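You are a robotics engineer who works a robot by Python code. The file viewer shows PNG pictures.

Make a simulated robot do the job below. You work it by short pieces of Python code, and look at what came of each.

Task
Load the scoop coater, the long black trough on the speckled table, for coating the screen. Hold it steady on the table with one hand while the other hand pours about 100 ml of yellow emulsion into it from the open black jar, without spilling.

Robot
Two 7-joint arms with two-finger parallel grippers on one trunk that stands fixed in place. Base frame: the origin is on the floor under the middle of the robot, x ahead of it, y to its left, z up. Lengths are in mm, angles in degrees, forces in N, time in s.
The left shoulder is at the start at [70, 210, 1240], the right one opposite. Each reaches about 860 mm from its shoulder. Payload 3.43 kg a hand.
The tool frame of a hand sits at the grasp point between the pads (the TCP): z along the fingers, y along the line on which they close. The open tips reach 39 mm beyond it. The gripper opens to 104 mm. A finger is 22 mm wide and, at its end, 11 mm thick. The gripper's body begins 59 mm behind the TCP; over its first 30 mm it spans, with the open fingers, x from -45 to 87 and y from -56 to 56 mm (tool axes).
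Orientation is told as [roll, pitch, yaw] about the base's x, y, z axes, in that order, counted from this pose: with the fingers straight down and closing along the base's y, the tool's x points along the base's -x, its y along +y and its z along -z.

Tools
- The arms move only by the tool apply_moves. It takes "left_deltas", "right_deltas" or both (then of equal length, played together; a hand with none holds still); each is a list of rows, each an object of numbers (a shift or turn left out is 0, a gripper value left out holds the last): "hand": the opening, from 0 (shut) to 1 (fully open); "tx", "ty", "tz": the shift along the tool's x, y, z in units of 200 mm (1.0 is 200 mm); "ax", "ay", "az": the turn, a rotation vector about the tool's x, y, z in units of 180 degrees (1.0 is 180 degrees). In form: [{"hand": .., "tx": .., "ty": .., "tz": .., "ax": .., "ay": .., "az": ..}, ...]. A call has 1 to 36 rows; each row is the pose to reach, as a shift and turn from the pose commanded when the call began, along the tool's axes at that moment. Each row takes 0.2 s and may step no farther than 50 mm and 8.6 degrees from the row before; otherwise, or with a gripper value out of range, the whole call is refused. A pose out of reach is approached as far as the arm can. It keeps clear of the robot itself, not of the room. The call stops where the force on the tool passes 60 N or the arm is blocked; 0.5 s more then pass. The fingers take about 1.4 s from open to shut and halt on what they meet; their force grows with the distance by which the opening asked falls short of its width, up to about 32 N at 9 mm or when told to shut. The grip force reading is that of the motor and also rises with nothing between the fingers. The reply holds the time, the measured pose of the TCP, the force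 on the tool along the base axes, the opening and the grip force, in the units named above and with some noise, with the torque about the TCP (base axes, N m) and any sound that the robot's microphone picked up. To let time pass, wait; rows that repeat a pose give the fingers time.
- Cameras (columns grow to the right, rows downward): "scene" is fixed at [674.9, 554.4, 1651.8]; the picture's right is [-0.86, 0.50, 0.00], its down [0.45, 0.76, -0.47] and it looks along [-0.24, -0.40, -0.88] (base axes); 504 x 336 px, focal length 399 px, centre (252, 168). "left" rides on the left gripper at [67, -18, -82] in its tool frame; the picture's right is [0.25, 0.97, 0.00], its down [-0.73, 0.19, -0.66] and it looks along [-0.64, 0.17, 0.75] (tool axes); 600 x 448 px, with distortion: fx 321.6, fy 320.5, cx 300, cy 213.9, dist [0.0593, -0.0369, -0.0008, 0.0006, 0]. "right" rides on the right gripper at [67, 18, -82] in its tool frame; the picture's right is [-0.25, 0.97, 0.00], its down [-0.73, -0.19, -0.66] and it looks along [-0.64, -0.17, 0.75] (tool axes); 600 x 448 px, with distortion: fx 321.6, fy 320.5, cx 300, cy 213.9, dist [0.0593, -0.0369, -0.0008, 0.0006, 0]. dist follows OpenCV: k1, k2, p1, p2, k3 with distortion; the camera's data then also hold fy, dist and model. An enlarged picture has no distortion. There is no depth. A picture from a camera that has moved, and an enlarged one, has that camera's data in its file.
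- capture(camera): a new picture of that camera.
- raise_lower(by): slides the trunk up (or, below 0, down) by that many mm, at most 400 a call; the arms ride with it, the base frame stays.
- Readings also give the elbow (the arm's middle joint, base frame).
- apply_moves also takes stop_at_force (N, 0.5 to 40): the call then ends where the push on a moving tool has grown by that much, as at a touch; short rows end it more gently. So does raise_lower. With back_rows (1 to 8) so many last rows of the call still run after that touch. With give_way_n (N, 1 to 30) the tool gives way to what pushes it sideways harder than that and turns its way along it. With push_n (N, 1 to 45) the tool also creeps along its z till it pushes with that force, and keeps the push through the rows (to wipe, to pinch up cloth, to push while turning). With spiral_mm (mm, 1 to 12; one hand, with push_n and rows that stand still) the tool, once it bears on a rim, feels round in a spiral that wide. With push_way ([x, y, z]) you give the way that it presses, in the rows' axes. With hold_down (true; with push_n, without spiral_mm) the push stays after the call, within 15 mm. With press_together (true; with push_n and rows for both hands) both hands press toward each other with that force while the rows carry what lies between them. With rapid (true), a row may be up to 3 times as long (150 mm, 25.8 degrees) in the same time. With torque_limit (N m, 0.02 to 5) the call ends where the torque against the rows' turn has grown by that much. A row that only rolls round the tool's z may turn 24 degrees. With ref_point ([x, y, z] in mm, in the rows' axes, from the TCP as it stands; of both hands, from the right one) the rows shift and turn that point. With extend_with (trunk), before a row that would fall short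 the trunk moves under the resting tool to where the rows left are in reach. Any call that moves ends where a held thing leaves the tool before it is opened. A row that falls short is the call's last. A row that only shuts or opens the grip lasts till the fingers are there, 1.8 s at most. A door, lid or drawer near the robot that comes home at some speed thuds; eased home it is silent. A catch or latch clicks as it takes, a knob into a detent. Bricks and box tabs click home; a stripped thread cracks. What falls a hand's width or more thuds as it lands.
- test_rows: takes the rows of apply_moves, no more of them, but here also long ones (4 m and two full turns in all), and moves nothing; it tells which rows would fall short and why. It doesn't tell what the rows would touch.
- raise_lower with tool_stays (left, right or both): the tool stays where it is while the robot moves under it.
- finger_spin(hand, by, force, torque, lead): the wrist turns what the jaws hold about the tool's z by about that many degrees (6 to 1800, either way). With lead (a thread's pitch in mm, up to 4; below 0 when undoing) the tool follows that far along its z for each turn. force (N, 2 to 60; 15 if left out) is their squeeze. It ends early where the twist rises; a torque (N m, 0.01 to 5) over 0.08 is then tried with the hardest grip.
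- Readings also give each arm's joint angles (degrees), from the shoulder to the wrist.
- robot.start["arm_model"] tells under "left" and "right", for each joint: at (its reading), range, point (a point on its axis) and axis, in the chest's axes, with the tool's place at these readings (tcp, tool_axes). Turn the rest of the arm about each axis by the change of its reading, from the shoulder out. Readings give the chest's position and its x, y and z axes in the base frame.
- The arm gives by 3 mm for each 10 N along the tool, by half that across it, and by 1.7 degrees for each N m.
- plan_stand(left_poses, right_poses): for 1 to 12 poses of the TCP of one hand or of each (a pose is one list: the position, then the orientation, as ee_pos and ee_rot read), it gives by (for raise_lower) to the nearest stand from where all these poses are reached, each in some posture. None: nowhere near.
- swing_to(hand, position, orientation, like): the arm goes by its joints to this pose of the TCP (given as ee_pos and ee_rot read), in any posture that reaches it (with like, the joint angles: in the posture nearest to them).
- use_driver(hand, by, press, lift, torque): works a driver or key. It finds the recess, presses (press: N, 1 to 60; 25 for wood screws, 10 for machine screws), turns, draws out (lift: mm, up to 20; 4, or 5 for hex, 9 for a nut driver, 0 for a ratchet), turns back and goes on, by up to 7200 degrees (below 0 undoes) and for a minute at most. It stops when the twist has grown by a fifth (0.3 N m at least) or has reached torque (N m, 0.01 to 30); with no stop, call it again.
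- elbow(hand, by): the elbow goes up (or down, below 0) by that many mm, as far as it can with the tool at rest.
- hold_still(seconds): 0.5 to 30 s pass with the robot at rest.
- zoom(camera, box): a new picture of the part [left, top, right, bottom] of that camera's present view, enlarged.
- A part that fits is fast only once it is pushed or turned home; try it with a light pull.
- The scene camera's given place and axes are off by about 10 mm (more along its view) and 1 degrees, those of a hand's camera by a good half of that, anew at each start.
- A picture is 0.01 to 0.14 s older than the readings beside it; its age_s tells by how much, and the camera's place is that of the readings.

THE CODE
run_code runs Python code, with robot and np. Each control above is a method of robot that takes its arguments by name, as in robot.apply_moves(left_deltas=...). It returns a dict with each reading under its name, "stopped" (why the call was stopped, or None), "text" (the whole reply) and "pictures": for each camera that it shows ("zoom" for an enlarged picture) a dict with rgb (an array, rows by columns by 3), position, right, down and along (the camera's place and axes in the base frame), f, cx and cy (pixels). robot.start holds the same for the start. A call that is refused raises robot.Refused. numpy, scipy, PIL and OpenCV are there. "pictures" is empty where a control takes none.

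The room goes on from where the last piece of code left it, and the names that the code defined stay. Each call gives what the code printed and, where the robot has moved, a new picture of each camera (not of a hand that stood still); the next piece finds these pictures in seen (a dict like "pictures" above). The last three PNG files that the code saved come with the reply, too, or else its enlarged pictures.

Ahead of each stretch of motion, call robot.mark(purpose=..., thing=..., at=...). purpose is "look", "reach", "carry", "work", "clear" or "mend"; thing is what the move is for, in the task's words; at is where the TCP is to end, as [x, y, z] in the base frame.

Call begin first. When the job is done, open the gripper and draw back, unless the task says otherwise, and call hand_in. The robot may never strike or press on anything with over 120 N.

Request:
begin()

```text
The code runs in /workdir/runs/start0.
time_s: 0.0
left_ee_pos: [371.6, 407.0, 1028.5]
left_ee_rot: [-0.1, 0.2, 0.0]
left_contact_force: [1.4, 0.0, -0.3]
left_ft_torque: [0.0, 0.02, -0.01]
left_finger_gap: 104.2
left_grasp_force: 0.0
left_joint angles: [-26.7, 123.5, 12.9, 124.4, -58.7, 14.6, 140.3]
left_elbow: [184.5, 502.8, 1407.5]
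right_ee_pos: [376.2, 33.0, 1087.1]
right_ee_rot: [-0.1, 0.0, 0.0]
right_contact_force: [0.5, 0.3, -0.2]
right_ft_torque: [0.0, 0.03, -0.01]
right_finger_gap: 103.9
right_grasp_force: 0.1
right_joint angles: [128.3, 1.2, -108.6, 117.1, -56.6, 26.1, -152.7]
right_elbow: [355.0, -186.4, 1459.0]
trunk travel left (down, up): [-735.0, 205.0]
chest position: [4.8, 2.2, 1240.6]
chest axes: [[1.0, 0.0, -0.0032], [0.0, 1.0, -0.002], [0.0032, 0.002, 1.0]]
at 0 s; pictures: scene, right, left
```

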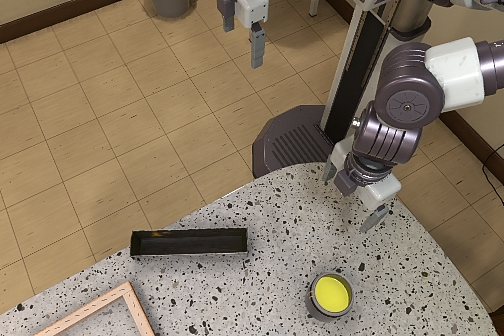

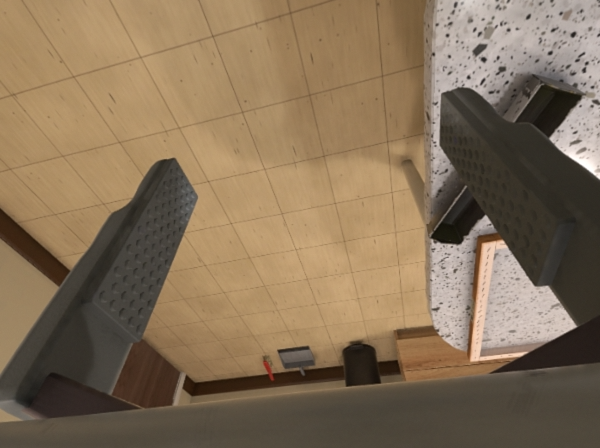

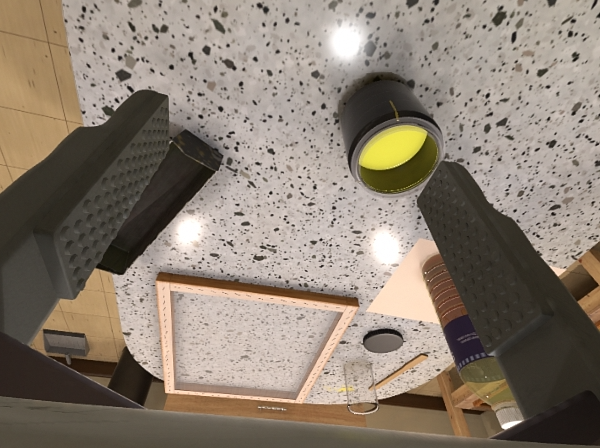

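```python
import json
from PIL import Image
s=robot.start
print(s.keys())
for k,p in s['pictures'].items():
    print(k,{a:b for a,b in p.items() if a!='rgb'})
print(s['arm_model'])
z1=robot.zoom(camera='scene',box=[120,200,260,290])
z2=robot.zoom(camera='scene',box=[290,260,380,330])
z3=robot.zoom(camera='left',box=[320,60,470,210])
for z in (z1,z2,z3):
    print(z['text'],{a:b for a,b in z['pictures']['zoom'].items() if a!='rgb'}, z['pictures']['zoom']['rgb'].shape)
```

```text
dict_keys(['stopped', 'text', 'time_s', 'left_ee_pos', 'left_ee_rot', 'left_contact_force', 'left_ft_torque', 'left_finger_gap', 'left_grasp_force', 'left_joint angles', 'left_elbow', 'right_ee_pos', 'right_ee_rot', 'right_contact_force', 'right_ft_torque', 'right_finger_gap', 'right_grasp_force', 'right_joint angles', 'right_elbow', 'trunk travel left (down, up)', 'chest position', 'chest axes', 'pictures', 'arm_model'])
scene {'position': array([ 674.9,  554.4, 1651.8]), 'right': array([-0.8637,  0.5041,  0.    ]), 'down': array([ 0.4452,  0.7629, -0.4689]), 'along': array([-0.2363, -0.4049, -0.8833]), 'f': 399.1, 'cx': 252.0, 'cy': 168.0, 'age_s': 0.1}
right {'position': array([ 309.9,   48.2, 1168.3]), 'right': array([ 2.523e-01,  9.677e-01, -7.000e-04]), 'down': array([ 0.7289, -0.1896,  0.6579]), 'along': array([ 0.6365, -0.1665, -0.7531]), 'f': 321.6, 'cx': 300.0, 'cy': 213.9, 'fy': 320.5, 'dist': array([ 0.0593, -0.0369, -0.0008,  0.0006,  0.    ]), 'model': 'radial', 'age_s': 0.027}
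left {'position': array([ 306.3,  389.7, 1111.7]), 'right': array([-2.524e-01,  9.676e-01, -1.000e-04]), 'down': array([0.7304, 0.1906, 0.6558]), 'along': array([ 0.6346,  0.1654, -0.7549]), 'f': 321.6, 'cx': 300.0, 'cy': 213.9, 'fy': 320.5, 'dist': array([ 0.0593, -0.0369, -0.0008,  0.0006,  0.    ]), 'model': 'radial', 'age_s': 0.038}
{'left': {'at': [-26.66, 123.47, 12.94, 124.44, -58.72, 14.55, 140.29], 'range': [[-66.0, 170.0], [-23.0, 147.0], [-147.0, 147.0], [2.0, 144.0], [-84.0, 84.0], [-115.0, 115.0], [-172.0, 172.0]], 'point': [[66.0, 136.3, 0.7], [66.0, 207.0, 0.9], [92.2, 295.8, 53.6], [182.3, 499.2, 168.7], [349.7, 390.1, 64.7], [364.7, 402.5, -8.5], [365.0, 402.7, -63.5]], 'axis': [[0.0, -1.0, -0.002], [0.8951, 0.0009, -0.4458], [-0.2458, -0.8332, -0.4953], [-0.1619, 0.5391, -0.8265], [-0.7432, -0.6176, -0.2572], [-0.6389, 0.7693, -0.0012], [-0.0055, -0.003, 1.0]], 'slides': [False, False, False, False, False, False, False], 'tcp': [365.8, 403.1, -207.9], 'tool_axes': [[-1.0, 0.0001, -0.0055], [0.0001, 1.0, 0.003], [0.0055, 0.003, -1.0]]}, 'right': {'at': [128.27, 1.23, -108.63, 117.08, -56.58, 26.11, -152.68], 'range': [[-66.0, 170.0], [-23.0, 147.0], [-147.0, 147.0], [2.0, 144.0], [-84.0, 84.0], [-115.0, 115.0], [-172.0, 172.0]], 'point': [[66.0, -141.3, 0.2], [66.0, -212.0, 0.0], [149.4, -214.4, 66.3], [350.6, -191.4, 213.7], [337.8, 11.7, 117.2], [367.8, 27.2, 49.4], [368.1, 27.4, -5.6]], 'axis': [[0.0, -1.0, -0.002], [0.6218, 0.0016, -0.7831], [0.783, -0.0227, 0.6217], [-0.5839, 0.318, 0.747], [0.7948, 0.4113, 0.4462], [-0.4596, 0.8881, 0.0], [0.0061, 0.0032, -1.0]], 'slides': [False, False, False, False, False, False, False], 'tcp': [369.0, 27.9, -150.1], 'tool_axes': [[-1.0, -0.0006, -0.0061], [-0.0007, 1.0, 0.0032], [0.0061, 0.0032, -1.0]]}}
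3.60 times; it has an f, cx and cy of its own {'position': array([ 674.9,  554.4, 1651.8]), 'right': array([-0.8637,  0.5041,  0.    ]), 'down': array([ 0.4452,  0.7629, -0.4689]), 'along': array([-0.2363, -0.4049, -0.8833]), 'f': 1436.7, 'cx': 475.2, 'cy': -109.2, 'age_s': 0.1} (336, 504, 3)
4.80 times; it has an f, cx and cy of its own {'position': array([ 674.9,  554.4, 1651.8]), 'right': array([-0.8637,  0.5041,  0.    ]), 'down': array([ 0.4452,  0.7629, -0.4689]), 'along': array([-0.2363, -0.4049, -0.8833]), 'f': 1915.6, 'cx': -146.4, 'cy': -441.6, 'age_s': 0.1} (336, 504, 3)
3.01 times; it has an f, cx and cy of its own {'position': array([ 306.3,  389.7, 1111.7]), 'right': array([-2.524e-01,  9.676e-01, -1.000e-04]), 'down': array([0.7304, 0.1906, 0.6558]), 'along': array([ 0.6346,  0.1654, -0.7549]), 'f': 966.6, 'cx': 18.4, 'cy': 458.0, 'age_s': 0.038} (447, 600, 3)
at 0 s; pictures: 002_zoom.png, 003_zoom.png, 004_zoom.png
```

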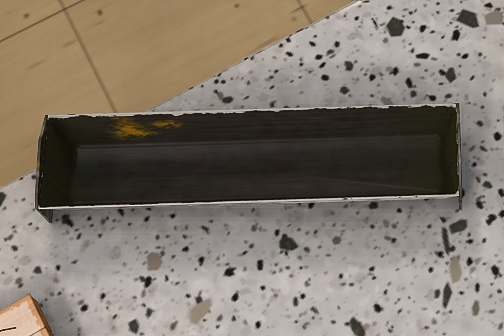

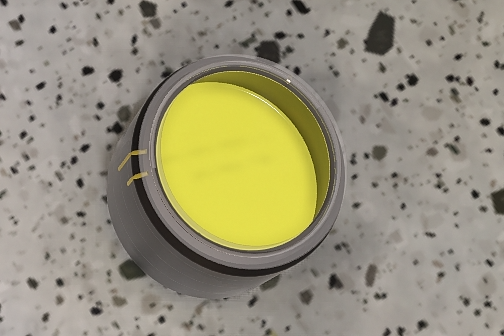

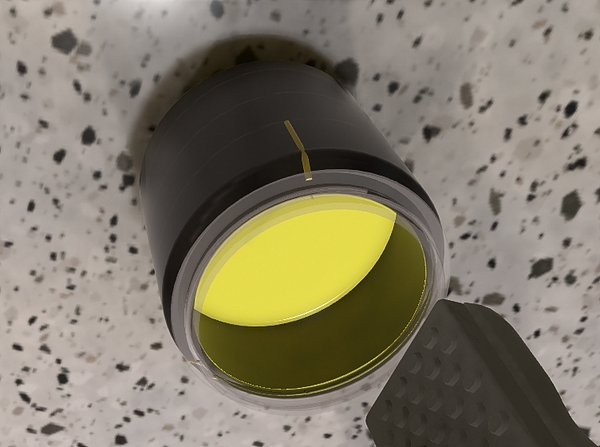

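```python
Z={}
def zoom(name,cam,box):
    z=robot.zoom(camera=cam,box=box)['pictures']['zoom']; Z[name]=z
    return z
Z['s_tr']=z1['pictures']['zoom'];Z['s_jar']=z2['pictures']['zoom'];Z['l_jar']=z3['pictures']['zoom']
zoom('l_tr','left',[70,110,270,290])
zoom('r_tr','right',[400,60,600,260])
zoom('l_fr','left',[130,240,400,430])
```

```text
at 0 s; pictures: 005_zoom.png, 006_zoom.png, 007_zoom.png
```

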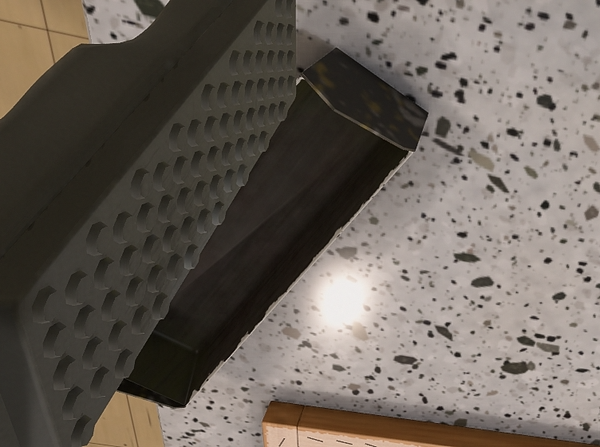

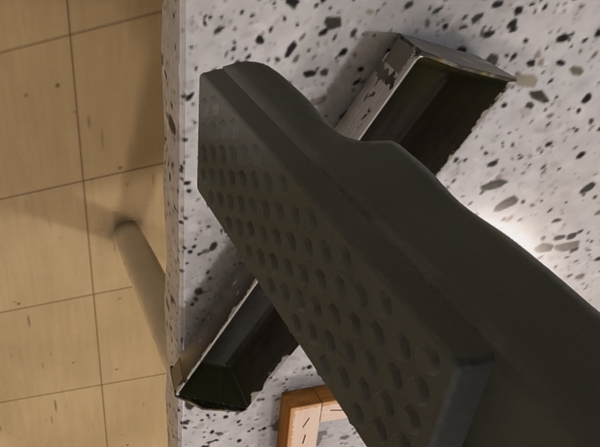

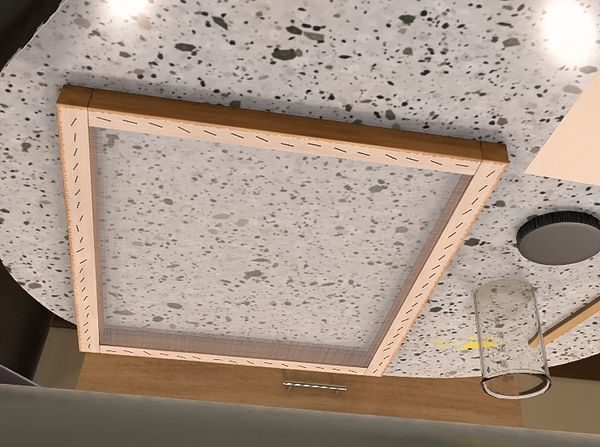

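```python
import cv2
from scipy.spatial.transform import Rotation as Rot
from scipy.optimize import least_squares
def ray(p,u,v):
    fy=p.get('fy',p['f'])
    if 'dist' in p and p['dist'] is not None:
        K=np.array([[p['f'],0,p['cx']],[0,fy,p['cy']],[0,0,1.]])
        x,y=cv2.undistortPoints(np.array([[[u,v]]],float),K,np.array(p['dist']))[0,0]
    else:
        x=(u-p['cx'])/p['f'];y=(v-p['cy'])/fy
    d=x*np.array(p['right'])+y*np.array(p['down'])+np.array(p['along'])
    return np.array(p['position'],float),d/np.linalg.norm(d)
def proj(p,P):
    P=np.asarray(P,float);q=P-p['position']
    X=q@p['right'];Y=q@p['down'];Zc=q@p['along']
    x=X/Zc;y=Y/Zc
    if 'dist' in p and p['dist'] is not None:
        k1,k2,p1,p2,k3=p['dist'];r2=x*x+y*y
        r2=np.minimum(r2,2.0)
        f=1+k1*r2+k2*r2*r2+k3*r2**3
        x,y=x*f+2*p1*x*y+p2*(r2+2*x*x),y*f+p1*(r2+2*y*y)+2*p2*x*y
    return np.stack([p['f']*x+p['cx'],p.get('fy',p['f'])*y+p['cy']],-1)
def onz(p,u,v,z):
    o,d=ray(p,u,v);return o+d*(z-o[2])/d[2]
def tri(*obs):
    A=np.zeros((3,3));b=np.zeros(3);rs=[ray(*o) for o in obs]
    for o,d in rs:
        M=np.eye(3)-np.outer(d,d);A+=M;b+=M@o
    P=np.linalg.solve(A,b)
    return P.round(1),[round(float(np.linalg.norm(np.cross(P-o,d))),1) for o,d in rs]
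def ortho(p,z,x0,x1,y0,y1,res=1.0):
    xs=np.arange(x1,x0,-res);ys=np.arange(y1,y0,-res)
    X,Y=np.meshgrid(xs,ys,indexing='ij')
    uv=proj(p,np.stack([X,Y,np.full_like(X,z)],-1)).astype(np.float32)
    return cv2.remap(np.ascontiguousarray(p['rgb']),uv[...,0],uv[...,1],cv2.INTER_LINEAR)
print('near +y top',tri((Z['s_tr'],461,194),(Z['l_tr'],415,151),(Z['r_tr'],515,79)))
print('near -y top',tri((Z['s_tr'],458,104),(Z['l_tr'],302,76),(Z['r_tr'],417,52)))
print('far +y top',tri((Z['s_tr'],37,208),(Z['l_tr'],187,406),(Z['r_tr'],247,408)))
print('far -y top',tri((Z['s_tr'],46,116),(Z['r_tr'],178,396)))
P0=s['pictures']
ims=[ortho(P0[c],750.,250,900,100,700,1.0) for c in ('scene','left','right')]
Image.fromarray(np.hstack(ims)).save('o.png')
```

```text
near +y top (array([550.3, 341. , 771.9]), [10.5, 6.3, 5.3])
near -y top (array([522.4, 286.8, 769.2]), [9.1, 4.4, 5.8])
far +y top (array([784.6, 215.4, 775.7]), [7.0, 5.0, 4.8])
far -y top (array([755.5, 160.3, 775.9]), [5.4, 5.4])
at 0 s; pictures: o.png
```

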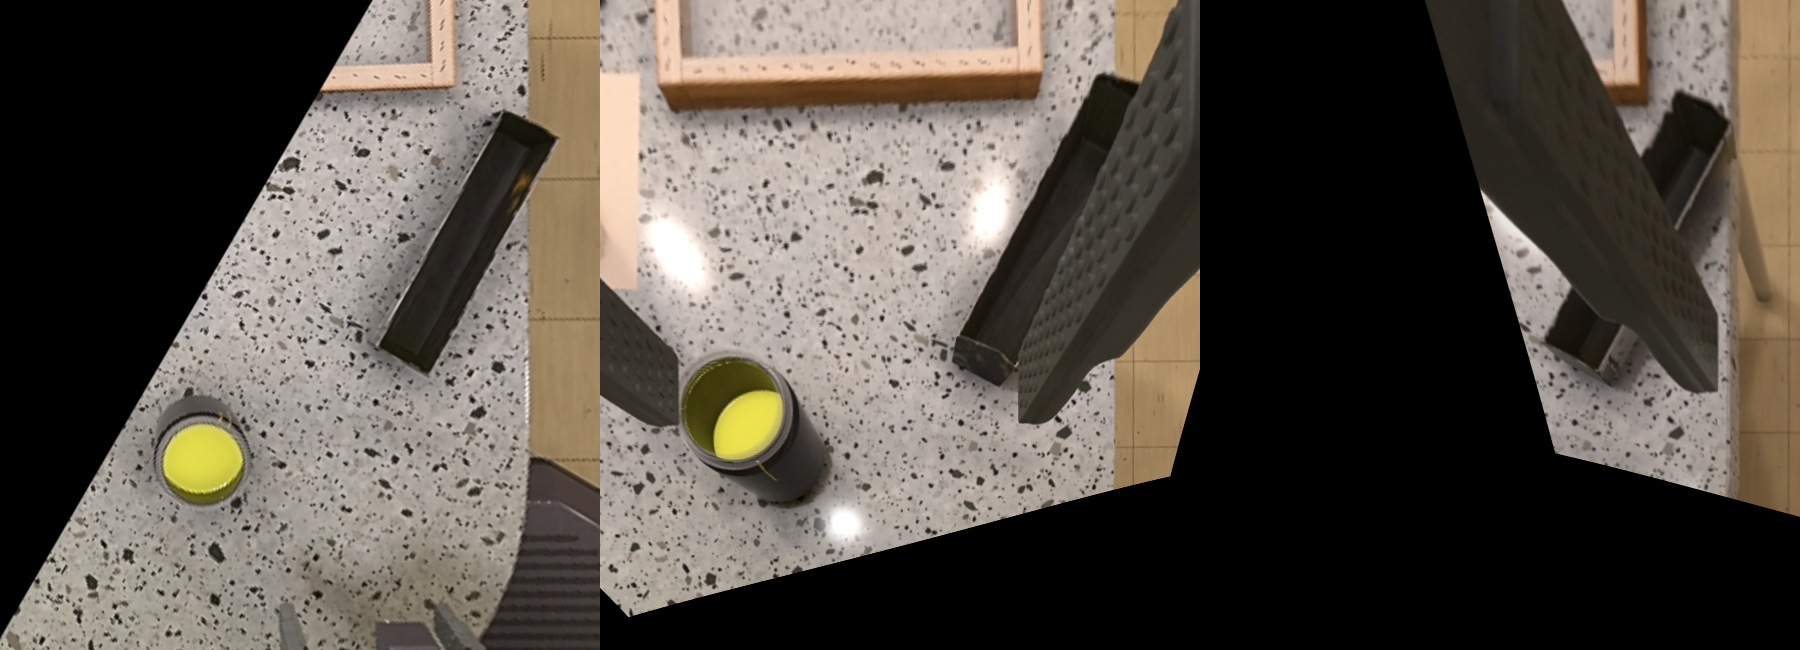

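```python
def mosaic(cam,boxes):
    return [robot.zoom(camera=cam,box=b)['pictures']['zoom'] for b in boxes]
MS=mosaic('scene',[[x,y,x+126,y+84] for x in (20,130,240,350) for y in (170,252)])
ML=mosaic('left',[[x,y,x+200,y+149] for x in (50,225,400) for y in (0,130,260)])
MR=mosaic('right',[[400,y,600,y+149] for y in (0,110,220)])
def ortho_m(ps,z,x0,x1,y0,y1,res=1.0):
    xs=np.arange(x1,x0,-res);ys=np.arange(y1,y0,-res)
    X,Y=np.meshgrid(xs,ys,indexing='ij');P=np.stack([X,Y,np.full_like(X,z)],-1)
    out=np.zeros(X.shape+(3,),np.uint8)
    for p in ps:
        uv=proj(p,P).astype(np.float32);h,w=p['rgb'].shape[:2]
        m=(uv[...,0]>2)&(uv[...,0]<w-3)&(uv[...,1]>2)&(uv[...,1]<h-3)
        im=cv2.remap(cv2.GaussianBlur(np.ascontiguousarray(p['rgb']),(0,0),0.7),uv[...,0],uv[...,1],cv2.INTER_LINEAR)
        out[m]=im[m]
    return out
B=(250.,900.,150.,650.);res=0.5;z0=730.
OS,OL,OR=[ortho_m(m,z0,*B,res) for m in (MS,ML,MR)]
Image.fromarray(np.hstack([OS,OL,OR])).resize((1800,780)).save('o.png')
def match(A,Bm,half=30,srch=70,step=30,th=0.75):
    a=cv2.cvtColor(A,cv2.COLOR_RGB2GRAY).astype(np.float32);b=cv2.cvtColor(Bm,cv2.COLOR_RGB2GRAY).astype(np.float32)
    ah=a-cv2.GaussianBlur(a,(0,0),10);bh=b-cv2.GaussianBlur(b,(0,0),10)
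    out=[]
    for i in range(half,a.shape[0]-half,step):
        for j in range(half,a.shape[1]-half,step):
            t=a[i-half:i+half+1,j-half:j+half+1]
            if t.shape!=(2*half+1,2*half+1) or np.median(t)<110 or (t<90).mean()>0.15: continue
            c=A[i-half:i+half+1,j-half:j+half+1].astype(float)
            if ((c[...,0]-c[...,2])>40).mean()>0.02: continue
            i0=max(0,i-half-srch);j0=max(0,j-half-srch)
            S=bh[i0:i+half+srch+1,j0:j+half+srch+1]
            r=cv2.matchTemplate(S,ah[i-half:i+half+1,j-half:j+half+1],cv2.TM_CCOEFF_NORMED)
            _,mx,_,loc=cv2.minMaxLoc(r)
            if mx>th: out.append((i,j,i0+loc[1]+half,j0+loc[0]+half,mx))
    return np.array(out)
mLS=match(OL,OS);mRS=match(OR,OS,step=20);mRL=match(OR,OL,step=20)
for m in (mLS,mRS,mRL): print(len(m),np.median(m[:,2:4]-m[:,:2],0),np.std(m[:,2:4]-m[:,:2],0))
```

```text
465 [-11.  37.] [26.04486324 25.6361122 ]
144 [-14.  34.] [9.18819022 2.43368846]
112 [-3.   6.5] [6.3820177  2.96018165]
at 0 s; pictures: o.png
```

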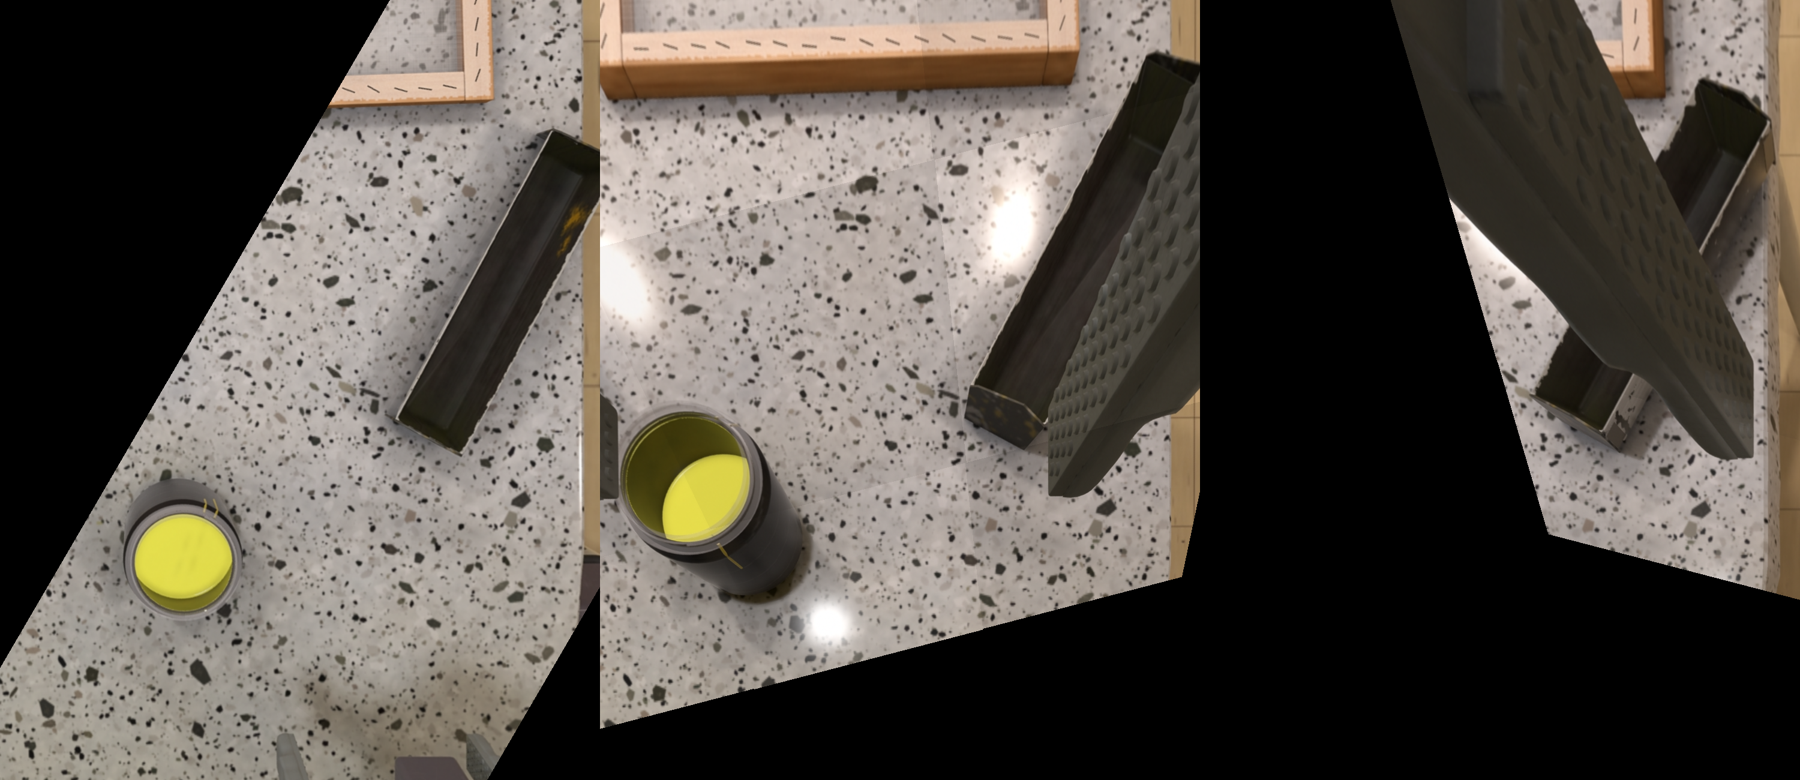

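```python
def g2w(i,j): return np.stack([B[1]-i*res,B[3]-j*res,np.full_like(i,z0)],-1)
def cam_dirs(p,P):
    q=P-p['position'];A=np.stack([p['right'],p['down'],p['along']],1)
    d=q@A;return d/np.linalg.norm(d,axis=1,keepdims=True)
def corr(p,c):
    A=np.stack([p['right'],p['down'],p['along']],1)
    q=dict(p);q['position']=p['position']+A@c[:3];A2=A@Rot.from_rotvec(np.radians(c[3:6])).as_matrix()
    q['right'],q['down'],q['along']=A2.T;return q
def hit(p,d,z):
    A=np.stack([p['right'],p['down'],p['along']],1);w=d@A.T
    return p['position']+w*((z-p['position'][2])/w[:,2])[:,None]
pairs=[]
for m,a,b in ((mLS,'left','scene'),(mRS,'right','scene'),(mRL,'right','left')):
    H,inl=cv2.findHomography(m[:,:2],m[:,2:4],cv2.RANSAC,2.0);m=m[inl[:,0]>0];print(len(m))
    pairs.append((a,b,cam_dirs(P0[a],g2w(m[:,0],m[:,1])),cam_dirs(P0[b],g2w(m[:,2],m[:,3]))))
sig={'scene':np.array([7,7,12,.7,.7,.7]),'left':np.array([4,4,6,.4,.4,.4]),'right':np.array([4,4,6,.4,.4,.4])}
def unpack(x): return {'scene':x[0:6],'left':x[6:12],'right':x[12:18]},x[18]
def resid(x):
    C,zt=unpack(x);r=[]
    for a,b,da,db in pairs:
        r.append(((hit(corr(P0[a],C[a]),da,zt)-hit(corr(P0[b],C[b]),db,zt))[:,:2]).ravel()/1.0)
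    for k in C:r.append(C[k]/sig[k])
    return np.concatenate(r)
x0=np.zeros(19);x0[18]=730
sol=least_squares(resid,x0);C,zt=unpack(sol.x);print(C,zt,np.std(sol.fun[:-18]),np.sqrt(np.diag(np.linalg.inv(sol.jac.T@sol.jac))).round(2))
zoom('s_rf','scene',[200,0,305,75]);zoom('s_lf','scene',[305,145,425,240])
for nm,tcp in (('s_rf',s['right_ee_pos']),('s_lf',s['left_ee_pos'])):
    p=corr(Z[nm],C['scene']);im=cv2.resize(Z[nm]['rgb'].copy(),None,fx=2,fy=2,interpolation=cv2.INTER_CUBIC)
    for sy in (-1,1):
        pts=np.array([[dx,sy*dy,-39] for dx,dy in ((-11,52),(11,52),(11,63),(-11,63))])+np.array(tcp)
        cv2.polylines(im,[(proj(p,pts)*2).round().astype(np.int32)],True,(255,0,0),1)
    Image.fromarray(im).save(nm+'.png')
```

```text
363
144
103
{'scene': array([ 3.88659013, -7.9886302 , -9.66435242, -0.49083799,  1.04351749,
       -0.29673392]), 'left': array([-2.86625787e+00, -8.40361746e-01,  4.78121694e+00,  7.19022666e-01,
       -1.02877374e-04,  2.85746366e-01]), 'right': array([ 3.52225394, -0.27630156, -0.50057633,  0.45984967,  0.15472348,
       -0.20631804])} 740.9355639568696 0.2076869406327468 [4.02 3.81 8.04 0.1  0.17 0.23 3.2  2.83 3.81 0.04 0.18 0.19 3.47 2.87
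 3.77 0.07 0.19 0.2  6.17]
at 0 s; pictures: s_rf.png, s_lf.png
```

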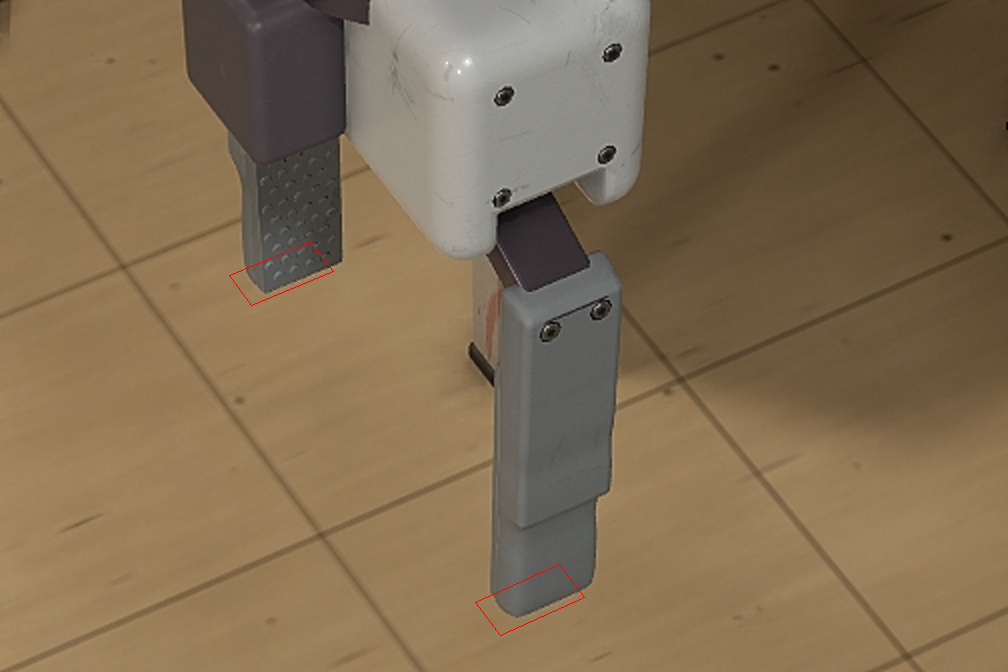

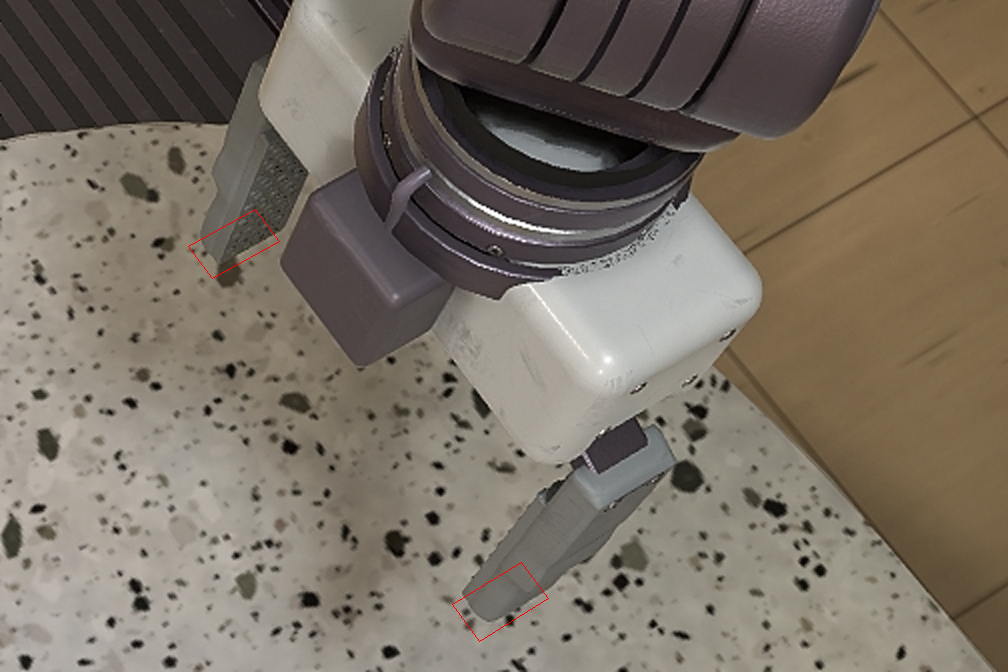

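```python
def Rof(rot): return Rot.from_euler('xyz',rot,degrees=True).as_matrix()@np.diag([-1.,1,-1])
def rotof(R): return Rot.from_matrix(R@np.diag([-1.,1,-1])).as_euler('xyz',degrees=True)
ims=[]
for nm,cam,box in (('l_f1','left',[110,75,230,165]),('l_f2','left',[380,140,500,230]),('r_f1','right',[130,140,250,230]),('r_f2','right',[390,75,510,165])):
    zoom(nm,cam,box);p=corr(Z[nm],C[cam]);im=Z[nm]['rgb'].copy();R=Rof(s[cam+'_ee_rot'])
    for sy in (-1,1):
        pts=np.array([[dx,sy*52.05,39] for dx in (-11,11)])@R.T+np.array(s[cam+'_ee_pos'])
        for q in proj(p,pts): cv2.circle(im,tuple(int(v) for v in q.round()),3,(255,0,0),1)
        print(nm,sy,proj(p,pts).round())
    ims.append(im)
Image.fromarray(np.vstack([np.hstack(ims[:2]),np.hstack(ims[2:])])).save('o.png')
```

```text
l_f1 -1 [[322. 338.]
 [324.  73.]]
l_f1 1 [[1492.  590.]
 [1614.  385.]]
l_f2 -1 [[-1004.    18.]
 [-1002.  -247.]]
l_f2 1 [[163. 269.]
 [285.  65.]]
r_f1 -1 [[318. 276.]
 [202.  79.]]
r_f1 1 [[1451.   31.]
 [1449. -221.]]
r_f2 -1 [[ -962.   596.]
 [-1079.   397.]]
r_f2 1 [[178. 350.]
 [176.  95.]]
at 0 s; pictures: o.png
```

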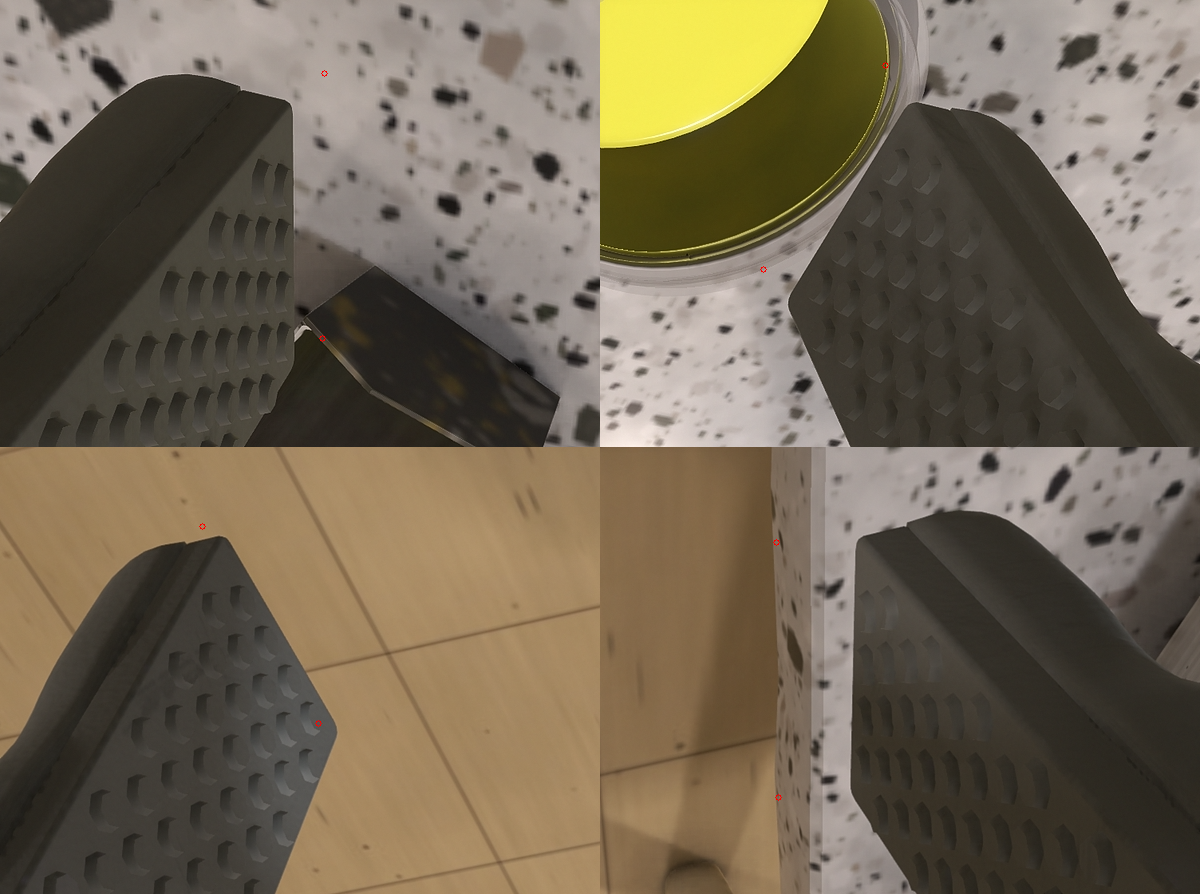

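```python
FO=[('l_f1','left','left',(-11,-52.05),(294,360)),('l_f1','left','left',(11,-52.05),(292,100)),
('l_f2','left','left',(-11,52.05),(187,301)),('l_f2','left','left',(11,52.05),(310,100)),
('r_f1','right','right',(-11,-52.05),(339,282)),('r_f1','right','right',(11,-52.05),(224,87)),
('r_f2','right','right',(-11,52.05),(251,347)),('r_f2','right','right',(11,52.05),(257,90)),
('s_rf','scene','right',(11,-52),(132,145.5)),('s_rf','scene','right',(-11,-52),(171,130.5)),('s_lf','scene','left',(11,-52),(110,133))]
def resid2(x):
    r=[resid(x)];C,zt=unpack(x)
    for nm,cam,h,(dx,dy),uv in FO:
        P=Rof(s[h+'_ee_rot'])@np.array([dx,dy,39.])+np.array(s[h+'_ee_pos'])
        r.append((proj(corr(Z[nm],C[cam]),P)-uv)/(2. if cam=='scene' else 5.))
    return np.concatenate(r)
sol=least_squares(resid2,sol.x);C,zt=unpack(sol.x);print({k:v.round(2) for k,v in C.items()},zt,sol.fun[-22:].round(1),np.sqrt(np.diag(np.linalg.inv(sol.jac.T@sol.jac))).round(2))
camof={'s':'scene','l':'left','r':'right'}
def c(nm): return corr(Z[nm],C[camof[nm[0]]])
print('near +y top',tri((c('s_tr'),461,194),(c('l_tr'),415,151),(c('r_tr'),515,79)))
print('near -y top',tri((c('s_tr'),458,104),(c('l_tr'),302,76),(c('r_tr'),417,52)))
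print('far +y top',tri((c('s_tr'),37,208),(c('l_tr'),187,406),(c('r_tr'),247,408)))
print('far -y top',tri((c('s_tr'),46,116),(c('r_tr'),178,396)))
zoom('l_end','left',[155,118,235,178]);zoom('r_end','right',[505,65,595,132]);zoom('r_far','right',[415,195,495,255]);zoom('s_end','scene',[205,212,289,268]);zoom('s_far','scene',[110,215,194,271])
def gam(im,g=0.55): return (255*(im/255.)**g).astype(np.uint8)
def up(im,f=2): return cv2.resize(np.ascontiguousarray(im),None,fx=f,fy=f,interpolation=cv2.INTER_CUBIC)
def hs(ims):
    h=max(i.shape[0] for i in ims);return np.hstack([np.pad(i,((0,h-i.shape[0]),(0,0),(0,0))) for i in ims])
Image.fromarray(hs([gam(Z[k]['rgb']) for k in('l_end','r_end','r_far')])).save('a.png')
Image.fromarray(hs([gam(Z[k]['rgb']) for k in('s_far','s_end')])).save('b.png')
```

```text
{'scene': array([ 11.37,  -7.59, -10.66,  -0.59,   0.46,  -0.41]), 'left': array([-2.42, -4.09,  8.31,  0.79, -0.01, -0.03]), 'right': array([-0.69, -1.35,  3.88,  0.46,  0.36, -0.37])} 733.2557249233762 [  1.4   1.4   2.   -0.5  -2.9   1.3  -2.    0.3   0.7   0.2   0.4  -1.5
  -1.2   1.3  -1.    0.1  19.   -6.9 -21.    9.   15.1  -7.8] [1.74 1.56 1.13 0.09 0.11 0.06 0.25 0.24 0.41 0.04 0.06 0.06 0.27 0.27
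 0.41 0.05 0.08 0.05 0.73]
near +y top (array([540.3, 344.9, 769. ]), [0.6, 0.9, 0.7])
near -y top (array([512.5, 291.1, 767.6]), [1.2, 1.4, 1.1])
far +y top (array([774.9, 220.1, 768.7]), [0.6, 0.7, 0.2])
far -y top (array([746.6, 167. , 770.2]), [0.4, 0.4])
at 0 s; pictures: a.png, b.png
```

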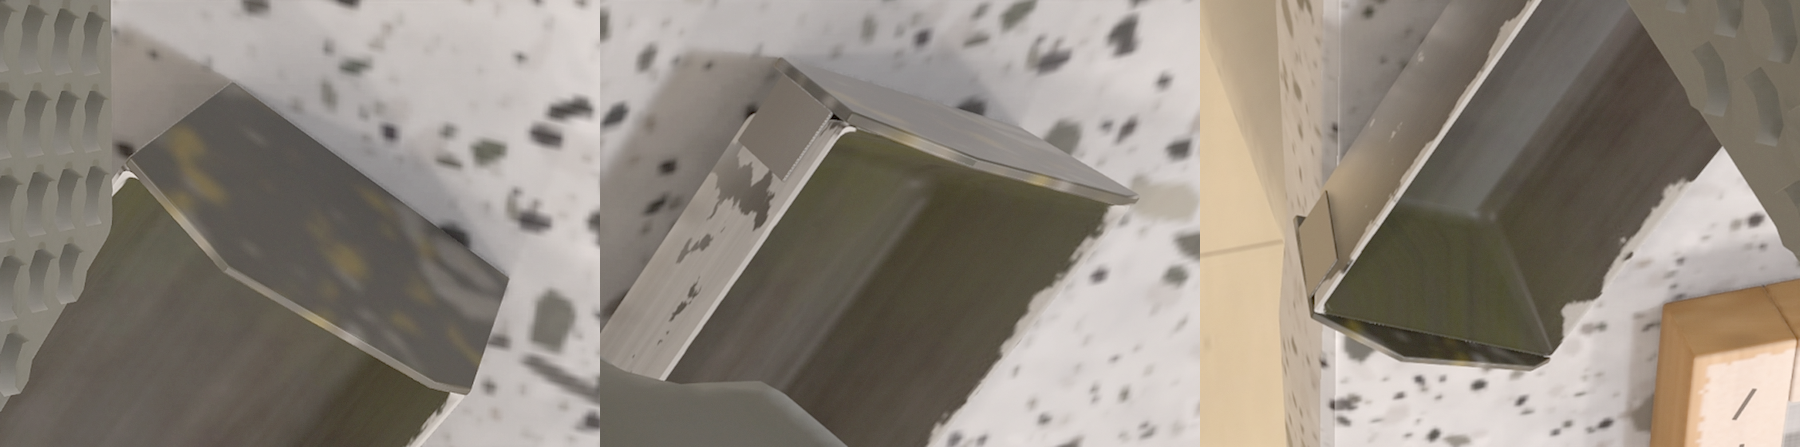

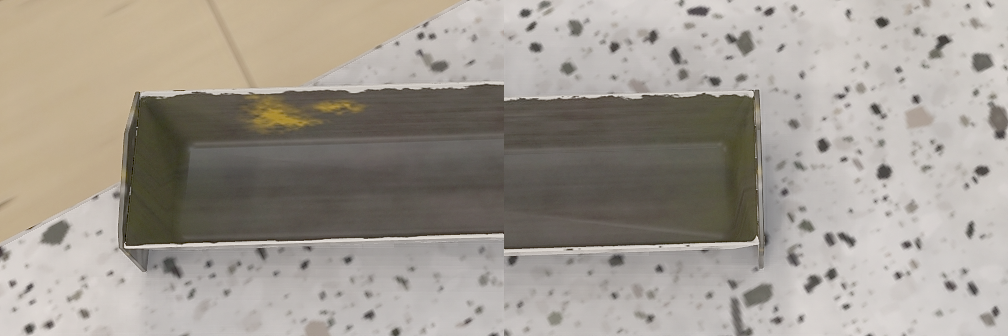

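```python
FO[8:]=[('s_rf','scene','right',(-11,-52),(132,145.5)),('s_rf','scene','right',(11,-52),(171,130.5)),('s_lf','scene','left',(-11,-52),(110,133))]
sol=least_squares(resid2,sol.x);C,zt=unpack(sol.x);print({k:v.round(2) for k,v in C.items()},zt,sol.fun[-22:].round(1))
print('near +y top',tri((c('s_tr'),461,194),(c('l_tr'),415,151),(c('r_tr'),515,79)))
print('near -y top',tri((c('s_tr'),458,104),(c('l_tr'),302,76),(c('r_tr'),417,52)))
print('far +y top',tri((c('s_tr'),37,208),(c('l_tr'),187,406),(c('r_tr'),247,408)))
print('far -y top',tri((c('s_tr'),46,116),(c('r_tr'),178,396)))
print('near -y bot',tri((c('l_end'),234,82),(c('r_end'),180,58)))
print('near +y bot',tri((c('l_end'),509,277),(c('s_end'),259,268)))
print('near peak',tri((c('l_end'),228,269),(c('r_end'),373,161)))
print('far +y bot',onz(c('s_far'),143,271,zt),'far -y bot',onz(c('r_far'),95,217,zt))
print('floor near -y', [onz(c('s_end'),222,143,z).round(1) for z in (zt+2,zt+5)],'far -y',[onz(c('s_far'),189,146,z).round(1) for z in (zt+2,zt+5)])
print('floor near +y', [onz(c('r_end'),326,175,z).round(1) for z in (zt+2,zt+5)],'far +y',[onz(c('r_far'),290,218,z).round(1) for z in (zt+2,zt+5)])
Image.fromarray(up(gam(Z['l_jar']['rgb'],0.7))).save('a.png')
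Image.fromarray(up(gam(Z['s_jar']['rgb'],0.8),3)[100:950,250:1150]).save('b.png')
```

```text
{'scene': array([  2.95,  -4.88, -11.97,  -0.51,   0.9 ,  -0.3 ]), 'left': array([-2.68, -4.31,  9.96,  0.74, -0.03,  0.22]), 'right': array([-0.25, -1.41,  4.41,  0.52,  0.16, -0.29])} 730.4417190339407 [ 0.2  1.4  0.4 -1.4 -0.9  0.8  0.4 -0.7  0.6  0.7  0.1 -1.  -0.5  1.2
 -0.4 -0.3  0.1  0.4  1.  -0.4  0.3 -0.4]
near +y top (array([542.1, 344.8, 766.3]), [0.4, 0.8, 0.5])
near -y top (array([514. , 291. , 764.9]), [1.0, 1.3, 1.0])
far +y top (array([776.8, 218.8, 765.9]), [0.6, 0.5, 0.2])
far -y top (array([748.3, 165.8, 767.5]), [0.3, 0.3])
near -y bot (array([516.2, 297.7, 730.5]), [0.1, 0.1])
near +y bot (array([541.6, 345.5, 730.5]), [0.0, 0.0])
near peak (array([522.9, 308.6, 775.1]), [0.2, 0.2])
far +y bot [777.48037647 217.99985254 730.44171903] far -y bot [751.7920928  170.66077446 730.44171903]
floor near -y [array([529.2, 294.5, 732.4]), array([529.7, 295.4, 735.4])] far -y [array([741.9, 181.2, 732.4]), array([741.7, 182.4, 735.4])]
floor near +y [array([546.5, 328.8, 732.4]), array([544.9, 326.9, 735.4])] far +y [array([761.7, 216. , 732.4]), array([758.6, 214.8, 735.4])]
at 0 s; pictures: a.png, b.png
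```

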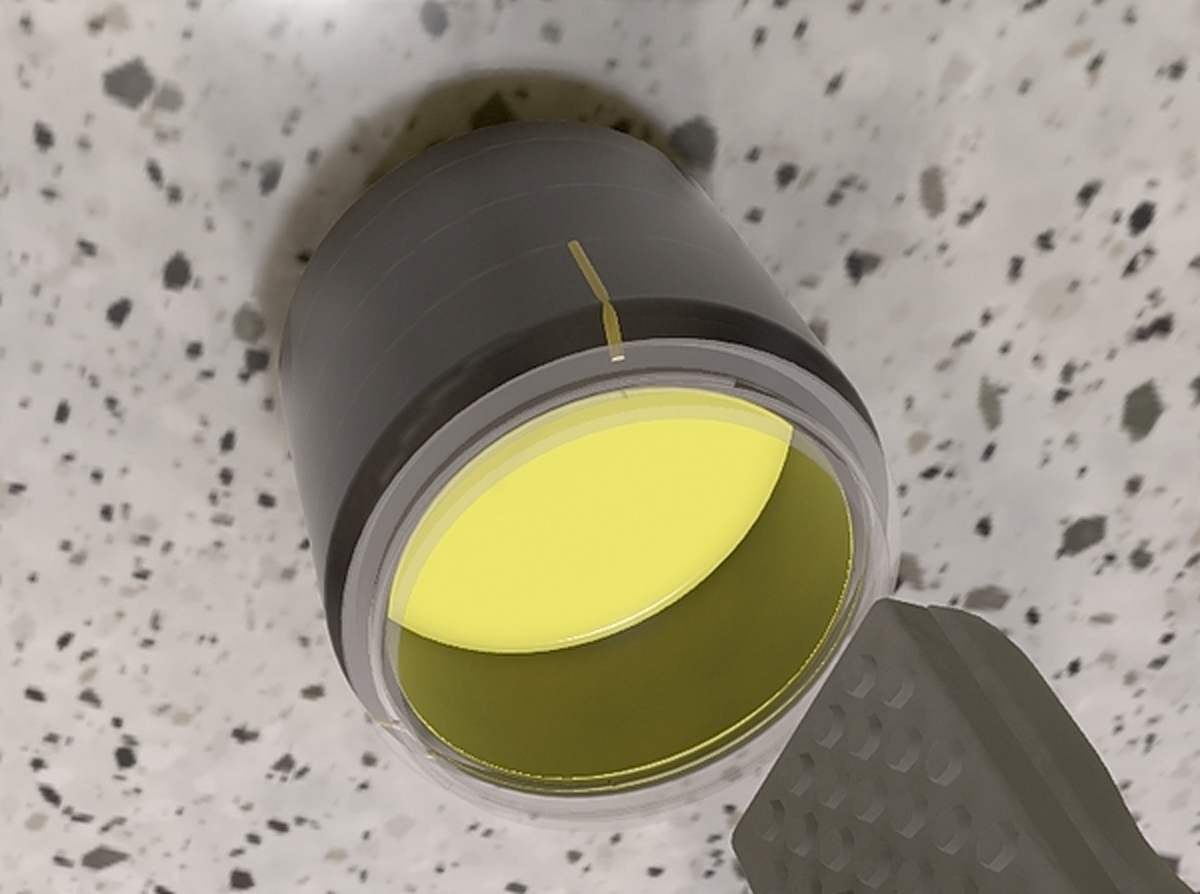

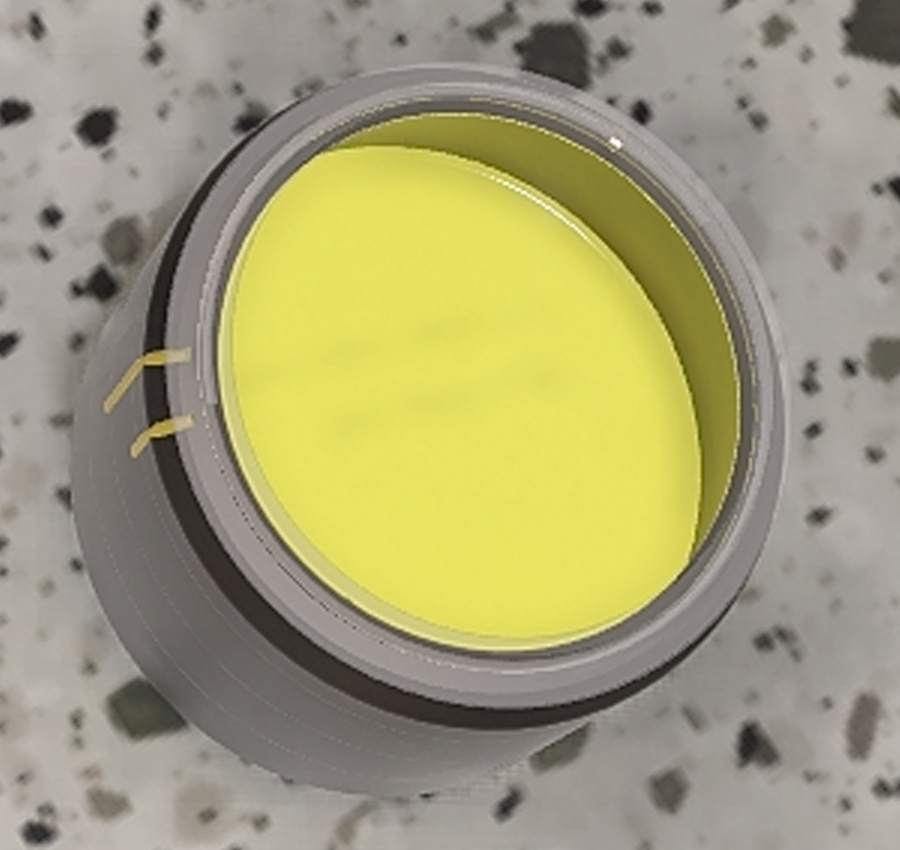

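```python
def L(pts): return [(c('l_jar'),(u-.5)/2,(v-.5)/2) for u,v in pts]
def S(pts): return [(c('s_jar'),(u+250-1)/3,(v+100-1)/3) for u,v in pts]
def fitc(obs,z=None,cen=None):
    def f(x):
        zz=x[2] if z is None else z;cc=x[:2] if cen is None else np.array(cen)
        return [np.linalg.norm(onz(*o,zz)[:2]-cc)-x[3] for o in obs]
    r=least_squares(f,[450,500,800,40]);return r.x.round(1),np.std(r.fun).round(2)
rim=L([(852,540),(846,590),(790,677),(700,745),(570,778),(480,762),(420,715),(398,660)])+S([(450,113),(600,165),(700,275),(738,400),(715,530),(520,637),(350,575),(250,440),(235,340)])
liq=L([(390,612),(450,643),(520,652),(600,637),(680,596),(740,535),(780,470),(793,430)])+S([(320,153),(400,146),(500,175),(600,245),(670,345),(700,470),(690,565)])
base=L([(545,121),(450,140),(370,185),(310,260),(620,132),(680,172)])+S([(72,500),(95,610),(170,715),(290,780),(400,795)])
sh=L([(660,298),(520,325),(400,415),(340,510),(326,600),(780,332),(850,400)])+S([(146,370),(165,490),(240,610),(350,695),(480,730),(600,715),(720,625),(175,230)])
sh2=L([(680,338),(540,365),(420,450),(355,550),(342,620),(800,375),(870,445)])+S([(167,360),(185,480),(255,595),(360,677),(490,707),(610,688),(720,600),(200,210),(450,65),(785,400)])
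for n,o in (('rim',rim),('liq',liq),('base',base),('sh',sh),('sh2',sh2)): print(n,fitc(o))
```

```text
rim (array([443.3, 519.2, 831.4,  35.7]), np.float64(0.79))
liq (array([444.2, 519.7, 776.5,  43.7]), np.float64(0.35))
base (array([444.7, 519.6, 733.6,  44.6]), np.float64(0.35))
sh (array([444.4, 519.6, 818.3,  45.3]), np.float64(0.41))
sh2 (array([444.7, 519.4, 829.2,  43.8]), np.float64(0.3))
at 0 s; pictures: none, as the robot has not moved
```

```python
zoom('l_j2','left',[340,108,460,202]);zoom('s_j2','scene',[295,270,370,325])
JC=np.array([444.5,519.6])
def circ(cen,r,z,n=120):
    t=np.linspace(0,2*np.pi,n);return np.stack([cen[0]+r*np.cos(t),cen[1]+r*np.sin(t),np.full(n,z)],1)
Image.fromarray(up(gam(Z['l_j2']['rgb'],0.8),2.5)).save('a.png')
Image.fromarray(up(gam(Z['s_j2']['rgb'],0.9),3)).save('b.png')
```

```text
at 0 s; pictures: a.png, b.png
```

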